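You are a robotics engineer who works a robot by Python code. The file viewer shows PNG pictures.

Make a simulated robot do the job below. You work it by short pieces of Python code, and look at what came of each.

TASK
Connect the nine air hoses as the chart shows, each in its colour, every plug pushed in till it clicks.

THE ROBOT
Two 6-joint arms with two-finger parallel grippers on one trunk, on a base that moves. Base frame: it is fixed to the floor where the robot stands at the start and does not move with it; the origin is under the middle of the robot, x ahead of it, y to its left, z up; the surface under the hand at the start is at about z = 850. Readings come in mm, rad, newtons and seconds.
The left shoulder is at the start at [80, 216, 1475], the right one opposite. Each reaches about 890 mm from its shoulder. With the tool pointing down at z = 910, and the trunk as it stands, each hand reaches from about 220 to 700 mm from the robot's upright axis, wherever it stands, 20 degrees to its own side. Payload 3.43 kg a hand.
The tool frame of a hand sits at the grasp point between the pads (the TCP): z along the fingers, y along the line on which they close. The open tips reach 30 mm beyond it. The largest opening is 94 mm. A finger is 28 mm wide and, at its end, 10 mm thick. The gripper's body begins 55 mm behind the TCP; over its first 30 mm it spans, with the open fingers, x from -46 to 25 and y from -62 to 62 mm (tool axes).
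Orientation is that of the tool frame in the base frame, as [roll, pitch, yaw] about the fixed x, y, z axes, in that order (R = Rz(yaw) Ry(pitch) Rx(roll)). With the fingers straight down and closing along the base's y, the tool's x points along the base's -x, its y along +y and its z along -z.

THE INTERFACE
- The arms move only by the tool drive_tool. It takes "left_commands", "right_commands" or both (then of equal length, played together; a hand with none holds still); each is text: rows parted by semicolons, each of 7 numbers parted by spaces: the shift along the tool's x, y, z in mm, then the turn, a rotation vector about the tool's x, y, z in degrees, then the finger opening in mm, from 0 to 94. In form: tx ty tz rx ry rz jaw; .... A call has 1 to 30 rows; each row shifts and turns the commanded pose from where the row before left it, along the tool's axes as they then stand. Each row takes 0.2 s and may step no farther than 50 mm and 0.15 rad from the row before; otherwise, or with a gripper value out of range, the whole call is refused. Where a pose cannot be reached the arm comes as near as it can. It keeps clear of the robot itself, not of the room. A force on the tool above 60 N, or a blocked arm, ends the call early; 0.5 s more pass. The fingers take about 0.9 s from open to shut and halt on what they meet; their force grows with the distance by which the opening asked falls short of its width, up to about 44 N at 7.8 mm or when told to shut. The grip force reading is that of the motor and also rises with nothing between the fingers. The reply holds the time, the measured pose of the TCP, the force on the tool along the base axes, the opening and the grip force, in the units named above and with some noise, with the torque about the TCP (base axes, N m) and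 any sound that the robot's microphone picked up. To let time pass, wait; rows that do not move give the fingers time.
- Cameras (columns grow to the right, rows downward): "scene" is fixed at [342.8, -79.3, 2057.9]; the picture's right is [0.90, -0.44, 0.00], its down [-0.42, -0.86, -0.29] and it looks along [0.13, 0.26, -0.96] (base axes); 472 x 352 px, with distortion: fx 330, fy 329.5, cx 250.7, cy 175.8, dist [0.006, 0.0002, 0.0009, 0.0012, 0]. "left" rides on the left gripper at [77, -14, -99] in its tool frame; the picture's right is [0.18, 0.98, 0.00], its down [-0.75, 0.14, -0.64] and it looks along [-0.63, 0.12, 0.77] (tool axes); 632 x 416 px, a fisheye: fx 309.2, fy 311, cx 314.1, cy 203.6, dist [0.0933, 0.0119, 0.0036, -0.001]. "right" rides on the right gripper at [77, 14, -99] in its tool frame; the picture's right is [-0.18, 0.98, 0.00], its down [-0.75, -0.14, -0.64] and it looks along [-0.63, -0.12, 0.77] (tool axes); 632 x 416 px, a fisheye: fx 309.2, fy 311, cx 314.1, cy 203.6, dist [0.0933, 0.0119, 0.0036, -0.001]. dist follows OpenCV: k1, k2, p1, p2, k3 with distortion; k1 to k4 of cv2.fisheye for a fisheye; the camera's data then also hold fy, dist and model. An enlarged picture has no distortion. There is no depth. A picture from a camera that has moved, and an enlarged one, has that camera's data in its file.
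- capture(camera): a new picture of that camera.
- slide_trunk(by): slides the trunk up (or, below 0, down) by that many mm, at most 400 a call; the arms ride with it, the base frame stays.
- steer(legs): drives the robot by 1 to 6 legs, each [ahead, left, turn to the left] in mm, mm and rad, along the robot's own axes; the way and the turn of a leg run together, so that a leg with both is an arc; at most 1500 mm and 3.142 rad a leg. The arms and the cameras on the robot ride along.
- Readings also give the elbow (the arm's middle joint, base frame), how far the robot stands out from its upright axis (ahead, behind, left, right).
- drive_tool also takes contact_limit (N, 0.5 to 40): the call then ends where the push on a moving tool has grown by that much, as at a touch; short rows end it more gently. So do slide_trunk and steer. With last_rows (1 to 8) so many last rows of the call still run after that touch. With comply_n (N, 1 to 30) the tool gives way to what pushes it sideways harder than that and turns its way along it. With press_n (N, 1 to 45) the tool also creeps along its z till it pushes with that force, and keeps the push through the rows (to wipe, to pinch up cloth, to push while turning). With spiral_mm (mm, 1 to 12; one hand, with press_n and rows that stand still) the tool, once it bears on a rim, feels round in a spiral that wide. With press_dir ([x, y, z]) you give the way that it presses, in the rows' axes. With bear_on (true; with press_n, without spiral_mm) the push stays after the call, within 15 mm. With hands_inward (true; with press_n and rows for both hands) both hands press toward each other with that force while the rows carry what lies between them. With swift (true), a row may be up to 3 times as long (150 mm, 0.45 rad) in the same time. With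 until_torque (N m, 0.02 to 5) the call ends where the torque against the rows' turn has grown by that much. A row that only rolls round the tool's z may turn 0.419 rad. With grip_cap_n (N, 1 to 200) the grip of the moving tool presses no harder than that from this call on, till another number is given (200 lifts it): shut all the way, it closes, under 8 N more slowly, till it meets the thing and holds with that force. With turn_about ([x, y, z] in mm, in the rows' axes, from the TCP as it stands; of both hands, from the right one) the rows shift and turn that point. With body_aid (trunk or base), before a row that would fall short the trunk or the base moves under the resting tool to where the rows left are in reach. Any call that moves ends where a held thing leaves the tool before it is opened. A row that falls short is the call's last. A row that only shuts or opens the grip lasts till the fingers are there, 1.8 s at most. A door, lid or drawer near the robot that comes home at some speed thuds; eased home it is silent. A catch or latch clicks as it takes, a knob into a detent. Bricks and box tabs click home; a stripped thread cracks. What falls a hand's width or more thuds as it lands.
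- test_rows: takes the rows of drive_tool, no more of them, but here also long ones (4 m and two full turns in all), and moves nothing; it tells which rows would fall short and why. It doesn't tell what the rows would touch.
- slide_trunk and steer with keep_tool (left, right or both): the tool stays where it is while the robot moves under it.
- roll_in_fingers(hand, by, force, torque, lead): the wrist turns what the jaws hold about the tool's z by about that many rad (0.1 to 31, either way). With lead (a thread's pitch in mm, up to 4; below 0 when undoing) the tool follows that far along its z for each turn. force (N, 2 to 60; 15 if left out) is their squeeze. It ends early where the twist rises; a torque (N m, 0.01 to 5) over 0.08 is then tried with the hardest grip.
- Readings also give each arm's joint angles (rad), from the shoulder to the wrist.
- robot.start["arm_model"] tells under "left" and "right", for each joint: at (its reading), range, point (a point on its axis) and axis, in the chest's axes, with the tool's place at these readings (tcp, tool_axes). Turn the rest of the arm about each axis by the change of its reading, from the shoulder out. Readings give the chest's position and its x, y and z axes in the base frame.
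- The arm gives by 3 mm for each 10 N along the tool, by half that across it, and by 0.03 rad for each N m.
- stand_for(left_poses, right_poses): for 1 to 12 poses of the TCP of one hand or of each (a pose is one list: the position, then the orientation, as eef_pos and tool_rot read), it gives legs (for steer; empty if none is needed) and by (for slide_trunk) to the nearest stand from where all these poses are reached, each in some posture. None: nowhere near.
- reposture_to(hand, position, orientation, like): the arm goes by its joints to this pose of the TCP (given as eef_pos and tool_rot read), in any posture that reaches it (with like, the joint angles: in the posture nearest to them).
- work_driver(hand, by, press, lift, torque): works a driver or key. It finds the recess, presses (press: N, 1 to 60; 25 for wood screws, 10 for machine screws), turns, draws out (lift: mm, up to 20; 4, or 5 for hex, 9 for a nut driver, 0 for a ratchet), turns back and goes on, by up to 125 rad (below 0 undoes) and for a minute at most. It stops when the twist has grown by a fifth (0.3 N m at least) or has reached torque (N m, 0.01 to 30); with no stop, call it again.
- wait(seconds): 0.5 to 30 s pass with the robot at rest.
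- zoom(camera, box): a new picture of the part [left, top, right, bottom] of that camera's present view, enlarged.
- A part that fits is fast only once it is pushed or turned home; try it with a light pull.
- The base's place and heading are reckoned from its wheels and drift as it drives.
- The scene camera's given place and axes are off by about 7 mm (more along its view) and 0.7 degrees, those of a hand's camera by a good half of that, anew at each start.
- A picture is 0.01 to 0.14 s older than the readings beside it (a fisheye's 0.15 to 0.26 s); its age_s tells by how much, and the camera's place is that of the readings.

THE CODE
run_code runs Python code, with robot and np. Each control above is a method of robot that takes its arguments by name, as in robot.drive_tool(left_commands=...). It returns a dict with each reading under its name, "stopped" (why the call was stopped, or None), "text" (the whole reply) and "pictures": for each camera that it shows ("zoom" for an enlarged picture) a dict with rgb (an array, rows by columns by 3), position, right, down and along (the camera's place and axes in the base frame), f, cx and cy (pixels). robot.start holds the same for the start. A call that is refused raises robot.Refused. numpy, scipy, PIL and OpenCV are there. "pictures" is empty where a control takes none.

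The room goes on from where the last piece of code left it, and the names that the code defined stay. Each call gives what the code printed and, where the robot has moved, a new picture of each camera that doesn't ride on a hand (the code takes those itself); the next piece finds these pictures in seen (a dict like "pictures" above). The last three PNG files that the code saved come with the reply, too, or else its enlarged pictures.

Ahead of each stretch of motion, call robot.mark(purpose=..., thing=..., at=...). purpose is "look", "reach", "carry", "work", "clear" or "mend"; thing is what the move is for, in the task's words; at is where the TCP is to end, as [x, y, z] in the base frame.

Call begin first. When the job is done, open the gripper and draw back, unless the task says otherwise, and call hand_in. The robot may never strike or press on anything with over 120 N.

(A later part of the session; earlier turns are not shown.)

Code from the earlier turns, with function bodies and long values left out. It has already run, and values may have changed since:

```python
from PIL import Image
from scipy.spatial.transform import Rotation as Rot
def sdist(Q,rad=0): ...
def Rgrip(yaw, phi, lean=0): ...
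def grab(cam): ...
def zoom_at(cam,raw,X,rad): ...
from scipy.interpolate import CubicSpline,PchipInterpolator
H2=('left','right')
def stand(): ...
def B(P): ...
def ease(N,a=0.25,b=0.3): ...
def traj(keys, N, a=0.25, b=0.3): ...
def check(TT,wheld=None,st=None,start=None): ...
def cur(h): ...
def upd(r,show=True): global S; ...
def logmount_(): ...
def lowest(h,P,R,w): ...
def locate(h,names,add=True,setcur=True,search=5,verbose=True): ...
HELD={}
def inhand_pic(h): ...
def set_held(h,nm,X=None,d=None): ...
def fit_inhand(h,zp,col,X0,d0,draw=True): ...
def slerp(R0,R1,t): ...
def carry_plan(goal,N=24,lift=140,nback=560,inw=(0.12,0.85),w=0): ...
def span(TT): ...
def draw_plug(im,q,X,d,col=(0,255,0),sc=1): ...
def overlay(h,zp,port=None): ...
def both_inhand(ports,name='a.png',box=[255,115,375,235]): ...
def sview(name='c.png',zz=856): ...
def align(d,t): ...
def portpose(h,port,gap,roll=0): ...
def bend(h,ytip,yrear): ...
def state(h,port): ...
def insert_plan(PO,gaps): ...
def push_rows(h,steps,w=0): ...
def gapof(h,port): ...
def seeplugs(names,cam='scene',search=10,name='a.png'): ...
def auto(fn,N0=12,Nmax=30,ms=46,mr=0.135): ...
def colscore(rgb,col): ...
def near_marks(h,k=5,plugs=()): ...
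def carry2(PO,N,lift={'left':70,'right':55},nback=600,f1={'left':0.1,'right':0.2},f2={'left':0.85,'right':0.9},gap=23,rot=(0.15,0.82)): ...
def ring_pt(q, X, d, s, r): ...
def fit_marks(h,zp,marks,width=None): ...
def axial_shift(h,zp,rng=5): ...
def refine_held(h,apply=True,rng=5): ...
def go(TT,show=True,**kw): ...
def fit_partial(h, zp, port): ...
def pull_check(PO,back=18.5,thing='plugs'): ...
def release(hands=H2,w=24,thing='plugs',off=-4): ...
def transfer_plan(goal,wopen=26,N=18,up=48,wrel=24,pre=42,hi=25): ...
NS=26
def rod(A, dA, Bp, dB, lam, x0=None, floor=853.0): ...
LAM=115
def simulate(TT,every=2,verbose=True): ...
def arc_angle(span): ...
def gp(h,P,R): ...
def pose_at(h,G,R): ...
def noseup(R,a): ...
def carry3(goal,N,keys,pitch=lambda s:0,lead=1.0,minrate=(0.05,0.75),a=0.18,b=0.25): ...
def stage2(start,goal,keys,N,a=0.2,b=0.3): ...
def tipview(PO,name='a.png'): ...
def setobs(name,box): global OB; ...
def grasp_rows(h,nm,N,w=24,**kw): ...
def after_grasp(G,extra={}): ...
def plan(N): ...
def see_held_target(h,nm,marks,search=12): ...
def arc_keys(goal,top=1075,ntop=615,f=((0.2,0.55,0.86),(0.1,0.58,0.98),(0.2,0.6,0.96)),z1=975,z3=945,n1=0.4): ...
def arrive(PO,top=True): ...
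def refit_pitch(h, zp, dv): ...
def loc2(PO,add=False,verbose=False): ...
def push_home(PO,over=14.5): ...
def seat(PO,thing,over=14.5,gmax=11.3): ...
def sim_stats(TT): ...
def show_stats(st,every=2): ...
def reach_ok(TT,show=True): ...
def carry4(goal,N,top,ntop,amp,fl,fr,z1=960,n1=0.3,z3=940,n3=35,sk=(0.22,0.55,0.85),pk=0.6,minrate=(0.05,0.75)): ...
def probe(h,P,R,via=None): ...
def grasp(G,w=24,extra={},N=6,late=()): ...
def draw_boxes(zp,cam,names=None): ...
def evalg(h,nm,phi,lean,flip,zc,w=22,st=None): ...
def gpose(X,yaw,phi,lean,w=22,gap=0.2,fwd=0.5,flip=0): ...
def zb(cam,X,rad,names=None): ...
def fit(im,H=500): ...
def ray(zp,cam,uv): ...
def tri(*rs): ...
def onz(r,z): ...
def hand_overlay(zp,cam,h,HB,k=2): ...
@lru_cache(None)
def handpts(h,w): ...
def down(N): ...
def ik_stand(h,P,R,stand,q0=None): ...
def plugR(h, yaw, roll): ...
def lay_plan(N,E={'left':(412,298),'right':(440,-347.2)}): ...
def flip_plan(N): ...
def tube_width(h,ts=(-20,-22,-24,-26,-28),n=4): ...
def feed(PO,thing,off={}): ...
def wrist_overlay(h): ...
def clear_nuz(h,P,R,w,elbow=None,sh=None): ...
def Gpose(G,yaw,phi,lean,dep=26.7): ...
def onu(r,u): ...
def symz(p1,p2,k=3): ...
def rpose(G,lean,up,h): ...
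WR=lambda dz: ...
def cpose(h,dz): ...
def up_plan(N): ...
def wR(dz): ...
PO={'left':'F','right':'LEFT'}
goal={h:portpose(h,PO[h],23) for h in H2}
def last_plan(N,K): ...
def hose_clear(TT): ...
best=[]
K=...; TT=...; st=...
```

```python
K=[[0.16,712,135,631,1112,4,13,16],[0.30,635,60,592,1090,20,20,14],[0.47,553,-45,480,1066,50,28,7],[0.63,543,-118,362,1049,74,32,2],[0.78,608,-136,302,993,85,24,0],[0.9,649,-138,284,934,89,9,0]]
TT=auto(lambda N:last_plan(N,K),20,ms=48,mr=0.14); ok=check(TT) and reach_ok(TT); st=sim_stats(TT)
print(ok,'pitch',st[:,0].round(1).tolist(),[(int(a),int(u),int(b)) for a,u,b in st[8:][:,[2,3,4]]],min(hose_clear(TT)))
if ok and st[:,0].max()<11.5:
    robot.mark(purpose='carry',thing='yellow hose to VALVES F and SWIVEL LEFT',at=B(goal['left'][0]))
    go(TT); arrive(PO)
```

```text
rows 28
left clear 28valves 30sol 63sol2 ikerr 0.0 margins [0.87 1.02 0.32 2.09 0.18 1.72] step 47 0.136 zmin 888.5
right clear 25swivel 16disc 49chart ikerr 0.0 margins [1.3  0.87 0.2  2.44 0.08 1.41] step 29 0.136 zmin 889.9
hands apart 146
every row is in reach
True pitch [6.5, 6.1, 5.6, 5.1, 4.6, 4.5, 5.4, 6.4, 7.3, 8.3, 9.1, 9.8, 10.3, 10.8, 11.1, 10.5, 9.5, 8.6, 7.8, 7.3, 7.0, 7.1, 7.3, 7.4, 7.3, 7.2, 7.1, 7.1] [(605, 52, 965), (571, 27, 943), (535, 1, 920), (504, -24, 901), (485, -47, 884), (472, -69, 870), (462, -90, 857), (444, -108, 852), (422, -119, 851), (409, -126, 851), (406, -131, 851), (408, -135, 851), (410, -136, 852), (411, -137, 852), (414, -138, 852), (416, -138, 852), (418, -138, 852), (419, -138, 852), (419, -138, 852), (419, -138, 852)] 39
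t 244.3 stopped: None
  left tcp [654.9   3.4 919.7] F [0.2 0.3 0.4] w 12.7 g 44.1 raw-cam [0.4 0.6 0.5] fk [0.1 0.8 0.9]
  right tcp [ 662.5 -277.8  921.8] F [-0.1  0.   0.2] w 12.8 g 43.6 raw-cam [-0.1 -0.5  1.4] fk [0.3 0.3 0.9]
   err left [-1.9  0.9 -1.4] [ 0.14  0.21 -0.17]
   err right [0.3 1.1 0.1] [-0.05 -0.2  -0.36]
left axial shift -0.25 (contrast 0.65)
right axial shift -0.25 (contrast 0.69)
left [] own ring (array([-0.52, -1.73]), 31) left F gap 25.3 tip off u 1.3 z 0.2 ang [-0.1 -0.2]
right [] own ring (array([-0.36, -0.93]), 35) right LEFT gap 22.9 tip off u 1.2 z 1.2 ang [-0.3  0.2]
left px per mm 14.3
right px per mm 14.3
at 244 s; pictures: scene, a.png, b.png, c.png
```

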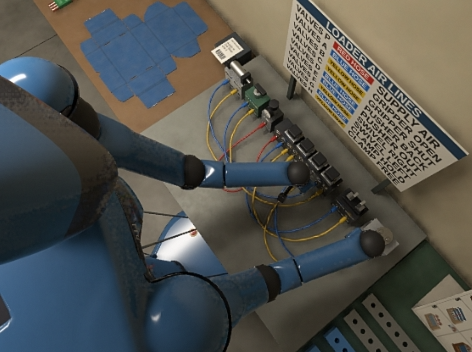

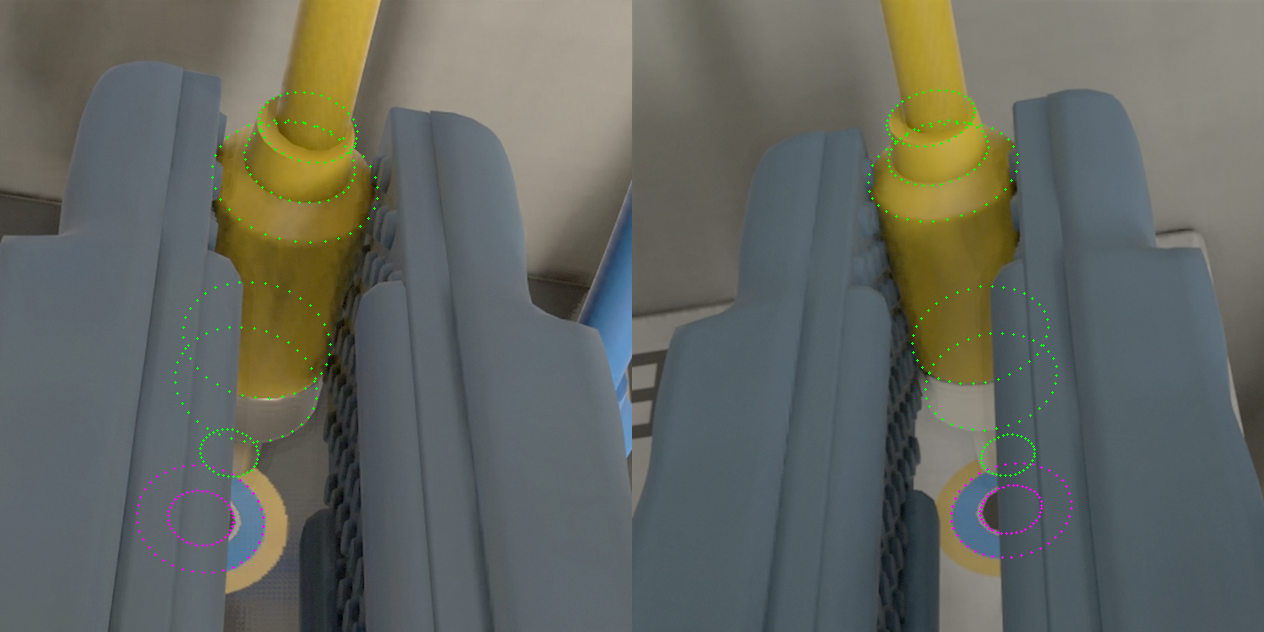

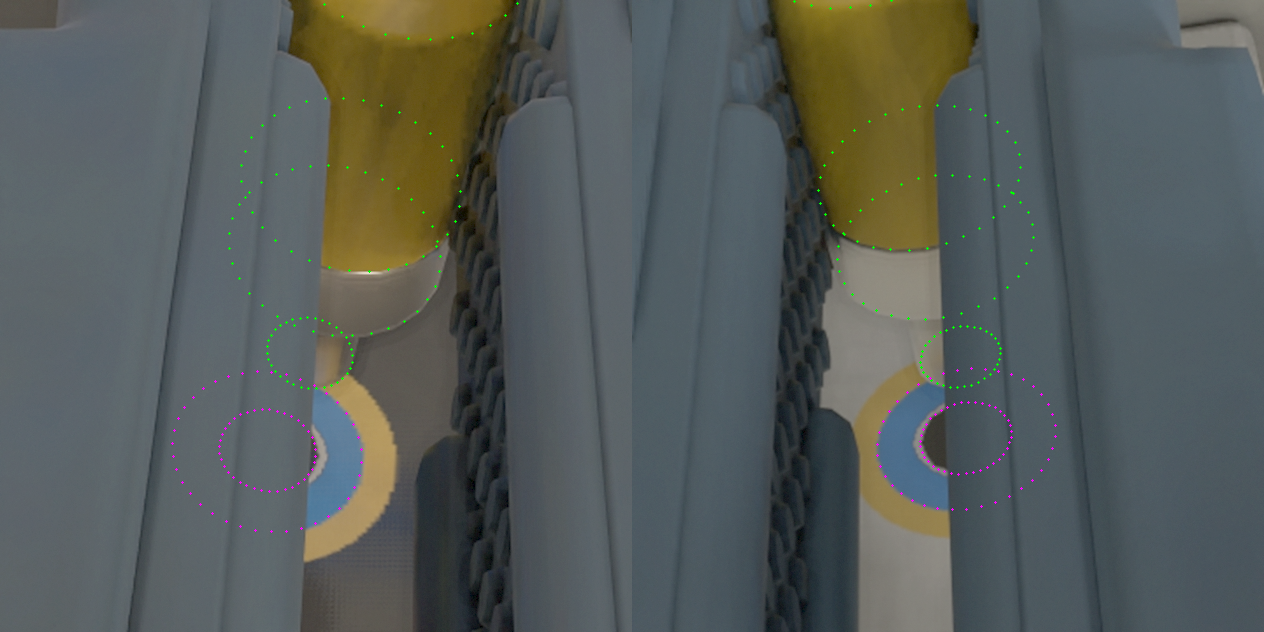

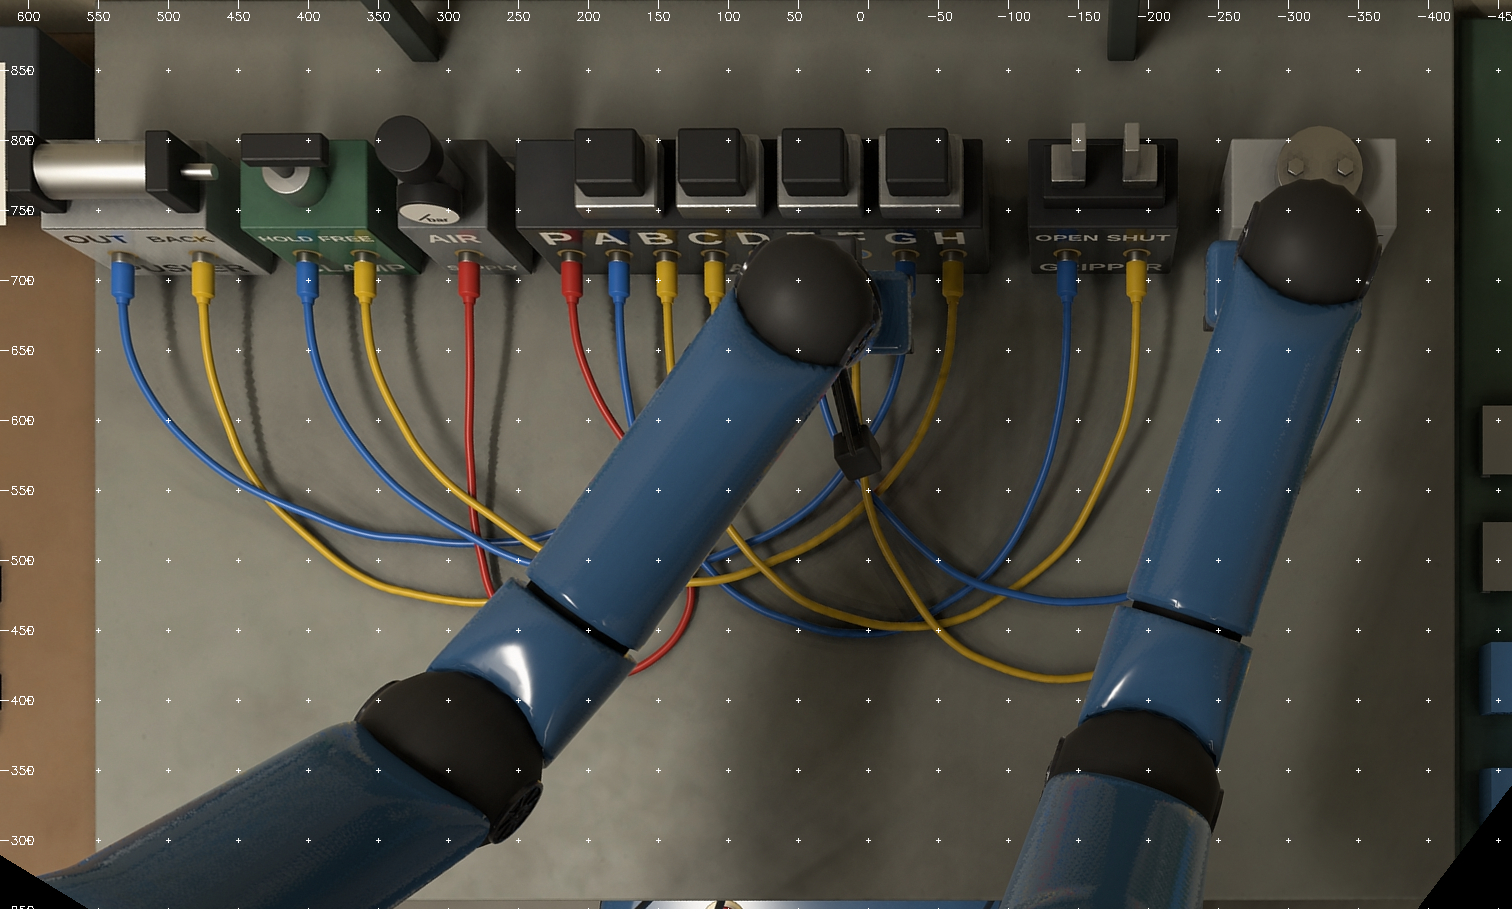

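```python
bend('left',0.25,0.1); bend('right',-0.35,-0.05)
r=feed(PO,'push the yellow plugs into VALVES F and SWIVEL LEFT',{'left':(0.2,0.5),'right':(0.2,0.4)})
```

```text
left clear 9valves 13sol2 45sol2 ikerr 0.0 margins [1.25 1.57 1.05 2.71 0.65 2.36] step 5 0.004 zmin 889.0
right clear 6swivel 10swivel 40disc ikerr 0.0 margins [1.56 1.43 1.19 2.82 0.49 2.68] step 3 0.013 zmin 890.3
hands apart 175
t 246.4 stopped: stopped in row 7 (right hand): the force on the tool changed by as much as was asked; the commanded pose now lies on the row's line, as far along as the tool got
  left tcp [670.6   1.7 920.2] F [-1.2  0.6 -0.3] w 12.7 g 44.1 raw-cam [0.2 0.3 0.3] fk [-0.7 -0.3  0.6]
  right tcp [ 677.1 -279.8  921.2] F [-2.   0.4  0.2] w 12.8 g 43.9 raw-cam [-0.2  1.2  0.1] fk [-1.3 -0.1  0.1]
  > stopped in row 7 (right hand): the force on the tool changed by as much as was asked; the commanded pose now lies on the row's line, as far along as the tool got
   err left [-5.4 -1.  -1.4] [-0.01  0.03  0.09]
   err right [-4.3 -1.2 -0.8] [-0.15  0.19  0.1 ]
left [] own ring (array([-1.01, -1.28]), 25) left F gap 9.4 tip off u 0.3 z 0.3 ang [ 0.2 -0. ]
right [] own ring (array([-1.07, -0.34]), 27) right LEFT gap 8.4 tip off u 0.0 z -0.2 ang [ 0.2 -0.2]
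at 246 s; pictures: scene, a.png
```

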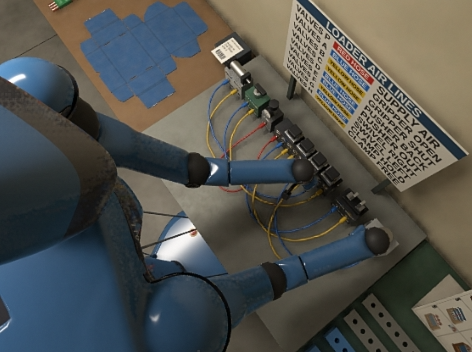

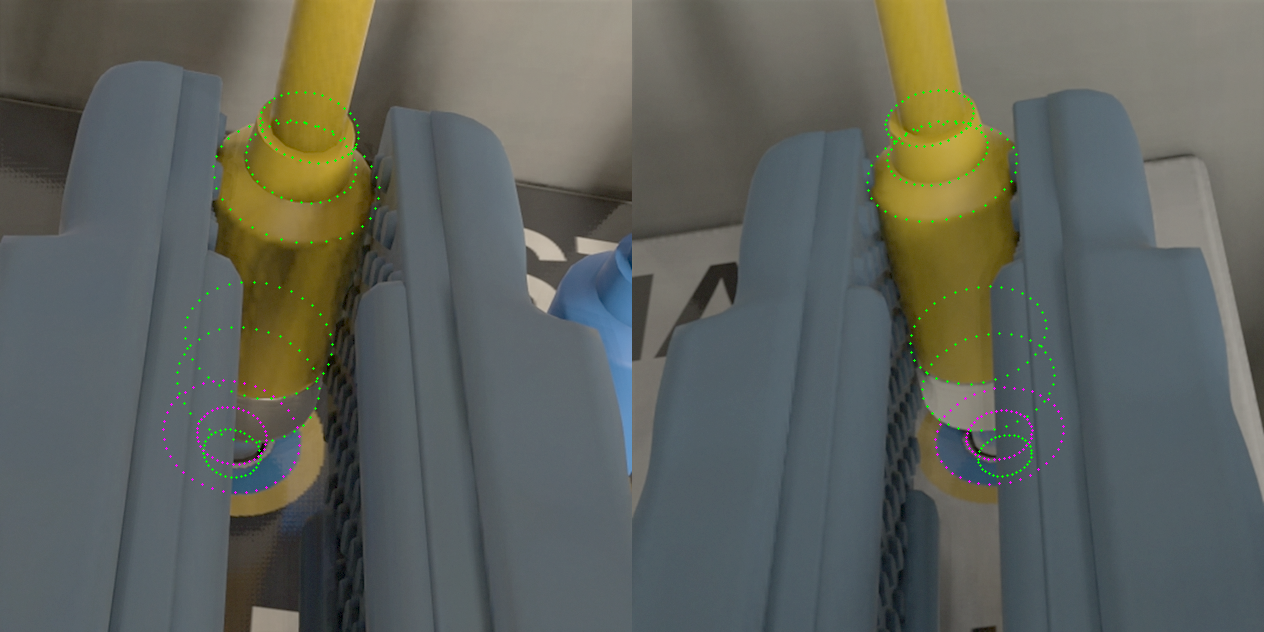

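```python
ok=seat(PO,'yellow plugs',over=14.5); print(ok)
```

```text
t 248.3 stopped: None
  left tcp [680.8   1.7 921.6] F [-24.2  -1.4  -0.1] w 12.7 g 44.0 raw-cam [-1.6  1.2  0.1] fk [0.2 1.7 1. ]
  right tcp [ 685.  -280.1  922.1] F [-20.7   0.9   2.1] w 12.8 g 43.4 raw-cam [ 0.   0.3 -1.3] fk [1.2 1.2 1.2]
  > left_mean force: [-22.63, -4.62, 0.2]
  > right_mean force: [-20.43, -2.48, 1.6]
  > heard: snap, snap
   err left [-13.8  -1.    0.1] [ 0.19  1.3  -0.19]
   err right [-15.   -1.5   0.5] [ 0.16  1.07 -0.05]
left [] own ring None left F gap -0.1 tip off u -0.7 z -0.4 ang [-0.  -1.3]
right [] own ring None right LEFT gap 1.0 tip off u -1.3 z -0.3 ang [ 0.1 -1.3]
snaps 2
t 249.6 stopped: None
  left tcp [680.3   2.7 921. ] F [2.4 0.6 2.3] w 12.7 g 44.2 raw-cam [ 0.6  0.9 -0.4] fk [-0.9 -0.1 -1.2]
  right tcp [ 686.2 -279.5  921.8] F [ 6.2 -2.1  0.3] w 12.8 g 44.3 raw-cam [-0.3  0.1 -0.4] fk [-0.5  0.6 -0.5]
  > left_mean force: [2.25, -0.03, 3.15]
  > right_mean force: [4.91, -0.93, -0.65]
   err left [18.   1.  -0.6] [-0.24 -1.66  0.17]
   err right [19.7  0.6 -0.3] [-0.24 -1.54  0.03]
left [] own ring None left F gap -0.4 tip off u 0.3 z 0.1 ang [0.1 0.3]
right [] own ring None right LEFT gap -0.9 tip off u -0.8 z 0.3 ang [0.1 0.3]
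{'left': np.float64(2.200504597402604), 'right': np.float64(4.632588059318328)}
True
at 250 s; pictures: scene, a.png
```

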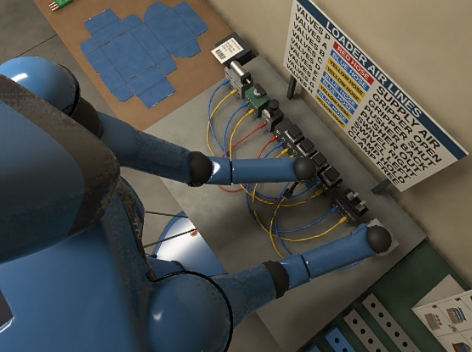

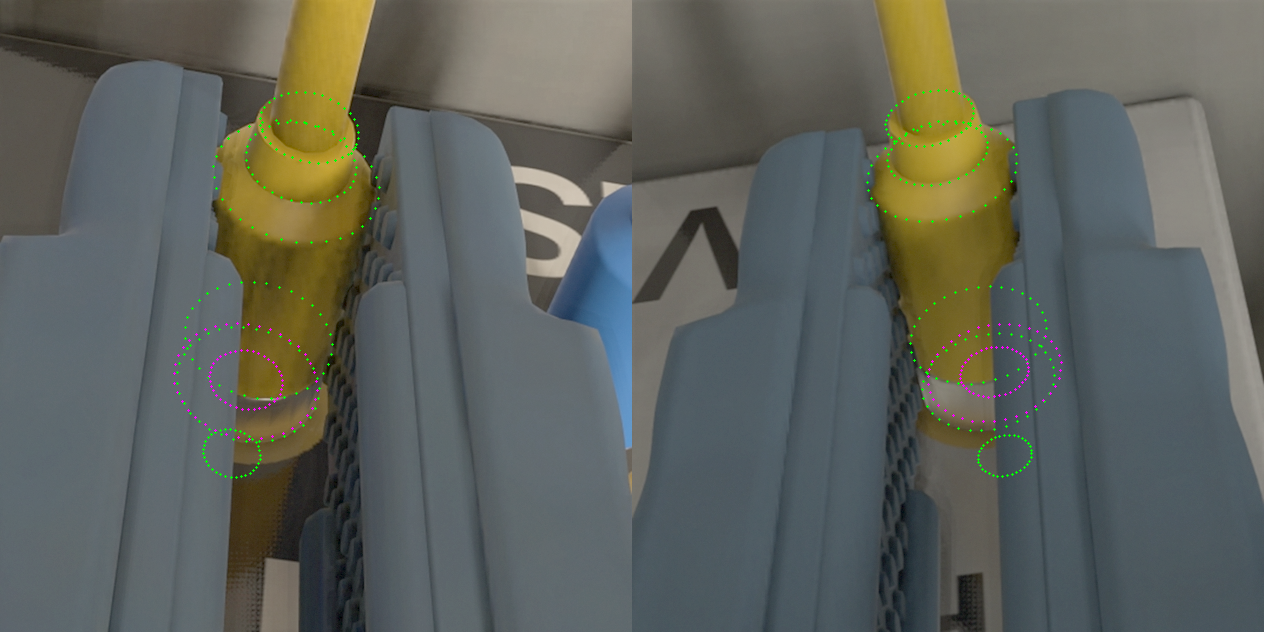

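```python
release(thing='yellow plugs',off=-3)
def back(N):
    TT={}
    for h,E in (('left',(540,110,1020)),('right',(540,-240,1020))):
        P0,R0=cur(h); k1=P0-48*R0[:,2]+np.array([-9,0,0]); E=np.array(E,float)
        TT[h]=traj([(0,P0,R0,24),(0.24,k1,R0,24),(0.36,None,None,24),(0.6,k1+np.array([0.42,0.42,0.68])*(E-k1),None,None),(1,E,Rgrip(0,12),60)],N,0.2,0.3)
    return TT
TT=auto(back,9,ms=36)
if check(TT) and reach_ok(TT):
    robot.mark(purpose='clear',thing='draw both hands back from the hoses',at=B(TT['left'][-1][0]))
    go(TT); sview(zz=895)
    ims=[]
    for u in (440,190,20,-240):
        zp=zoom_at('scene',grab('scene'),np.array([700,u,895.]),95); ims.append(fit(np.clip((zp['rgb']/255.)**0.8*255,0,255).astype(np.uint8),520))
    Image.fromarray(np.vstack([np.hstack(ims[:2]),np.hstack(ims[2:])])).save('a.png')
    zp=robot.zoom(camera='scene',box=[275,0,472,195])['pictures']['zoom']; Image.fromarray(fit(zp['rgb'],750)).save('b.png')
```

```text
t 251.9 stopped: None
  left tcp [678.8   2.2 920.8] F [-0.5  0.5 -0.3] w 23.7 g 0.0 raw-cam [ 0.4  0.5 -0.5] fk [-1.3  0.2 -0.4]
  right tcp [ 684.6 -278.9  922.4] F [-0.2 -0.8 -0.1] w 23.5 g 0.1 raw-cam [ 0.1 -0.5 -0.5] fk [-1.2 -0.1 -0.8]
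  > left_mean force: [0.72, 0.21, -0.07]
  > right_mean force: [0.75, 0.34, -0.58]
rows 9
left clear 10valves 16sol2 53sol2 ikerr 0.0 margins [1.24 1.18 0.56 2.71 0.15 2.38] step 32 0.01 zmin 901.0
right clear 5swivel 10swivel 52disc ikerr 0.0 margins [1.54 1.09 0.46 2.79 0.16 2.69] step 27 0.01 zmin 903.8
hands apart 174
every row is in reach
t 254.7 stopped: None
  left tcp [ 540.7  110.3 1019.7] F [-0.5 -0.2  0.7] w 62.7 g 0.0 raw-cam [ 0.4  0.5 -0.9] fk [-1.  -0.5 -0.3]
  right tcp [ 540.5 -241.9 1020.1] F [-0.3 -0.3 -0.2] w 62.5 g 0.0 raw-cam [0.4 0.6 0.6] fk [-1.3 -0.  -0.3]
   err left [ 0.7  0.3 -0.3] [-0.    0.27 -0.28]
   err right [ 0.5 -1.9  0.1] [0.4  0.31 0.01]
at 255 s; pictures: scene, c.png, a.png, b.png
```

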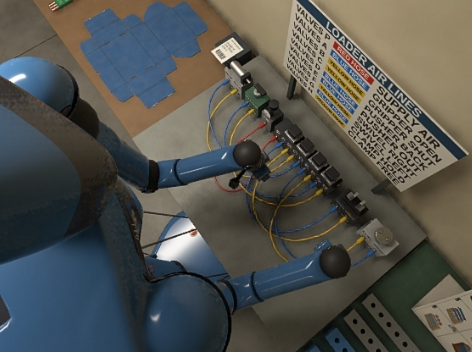

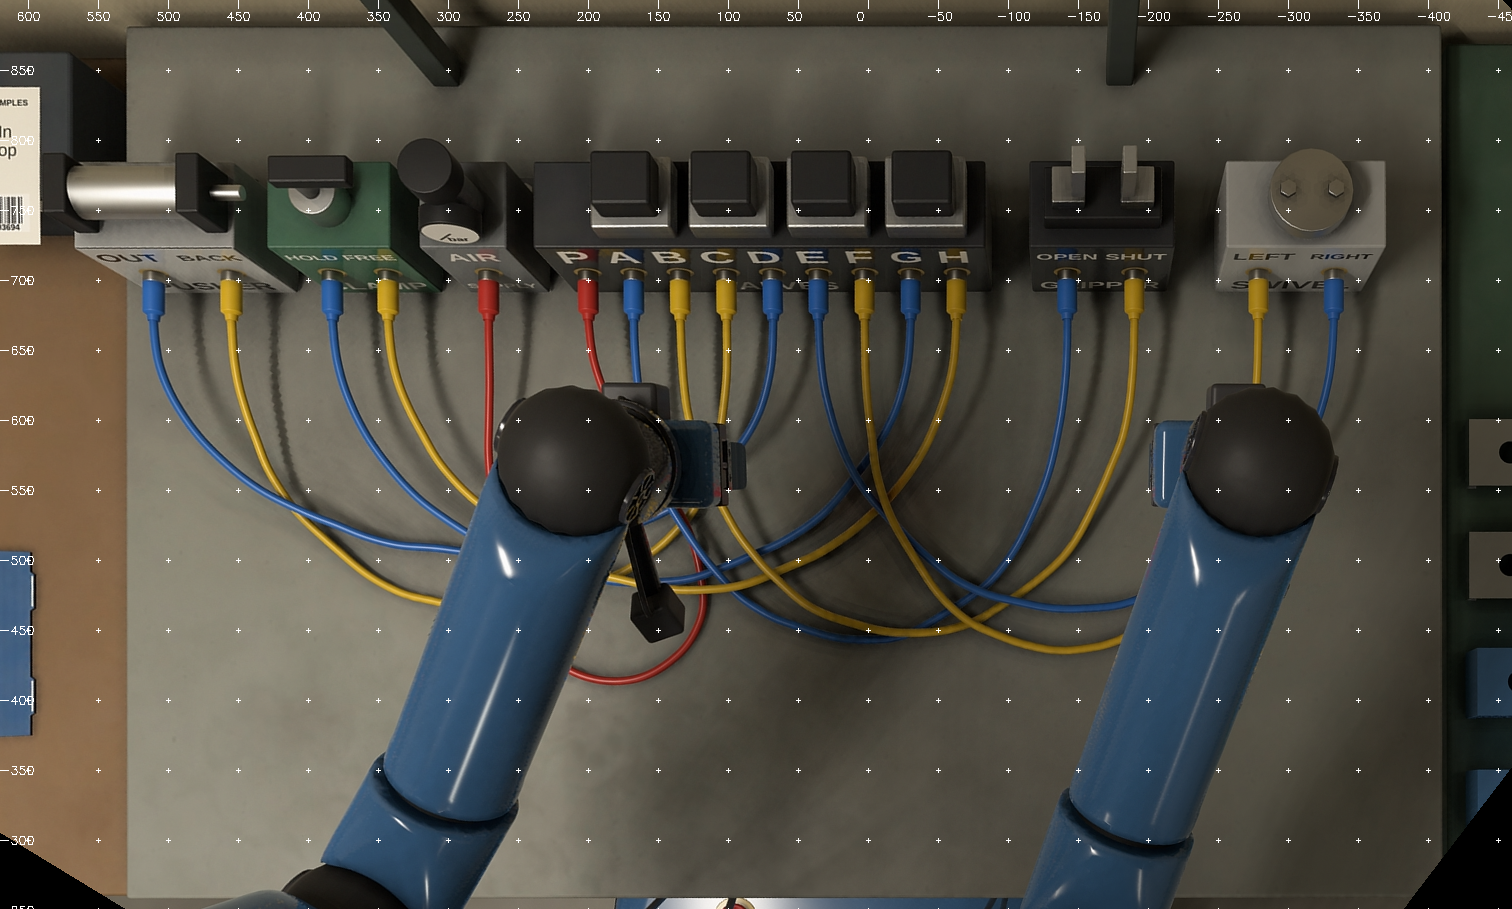

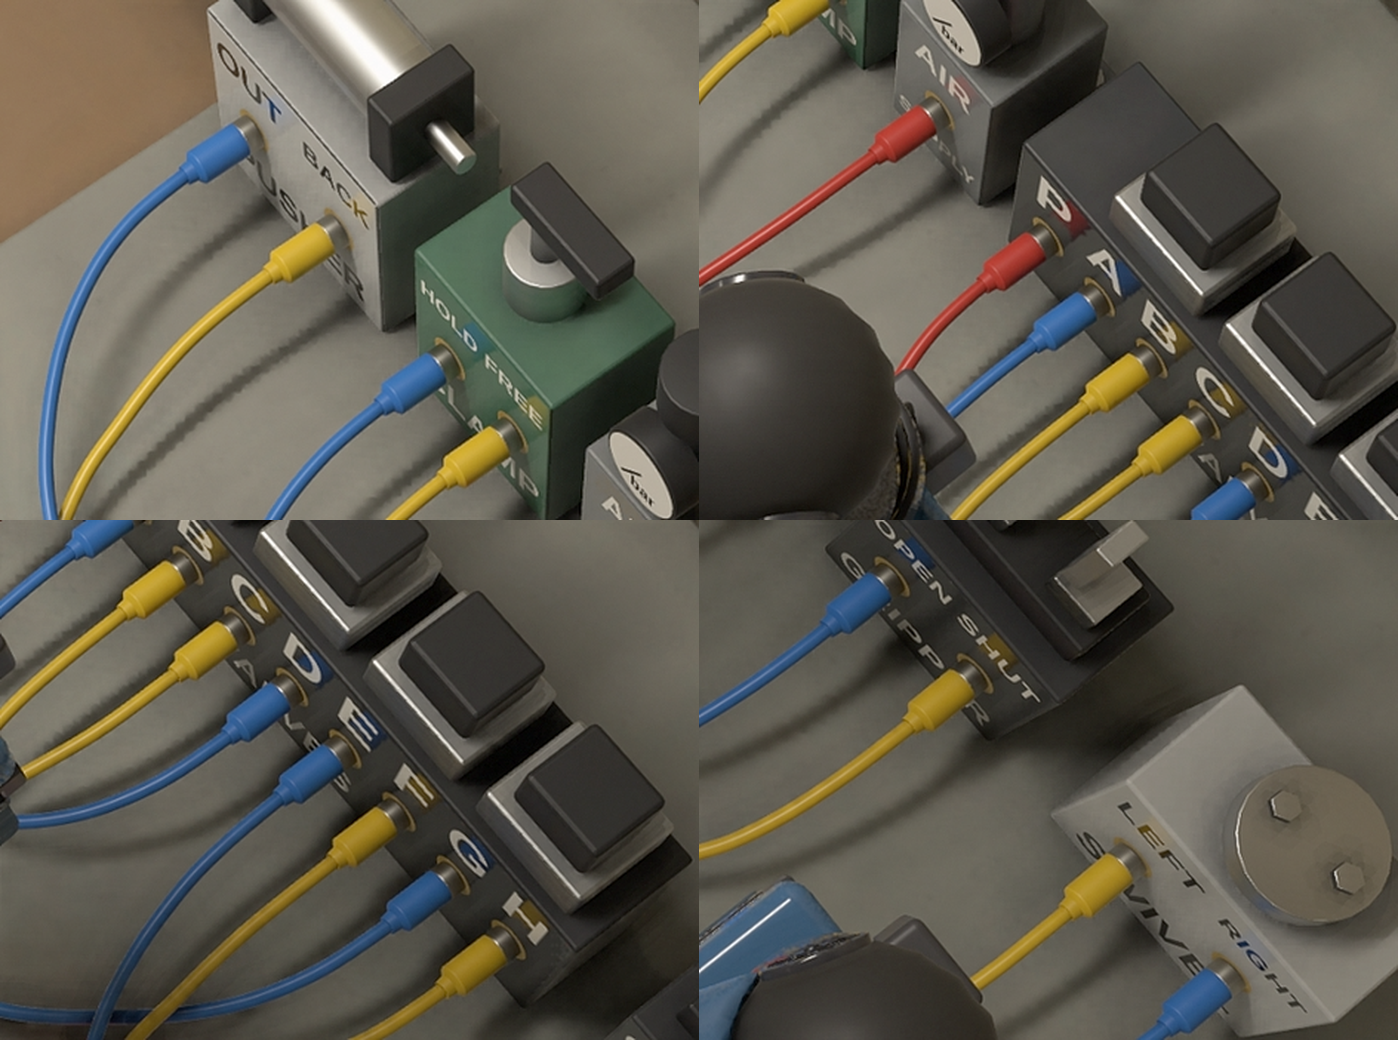

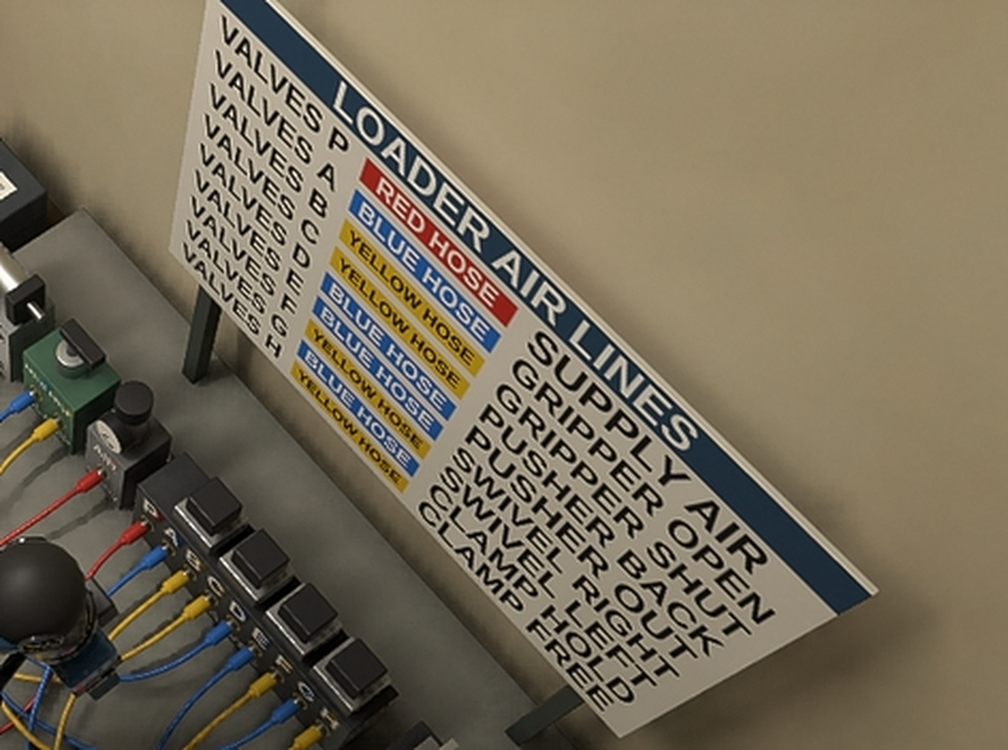

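Request:
hand_in()

```text
Handed in.
```

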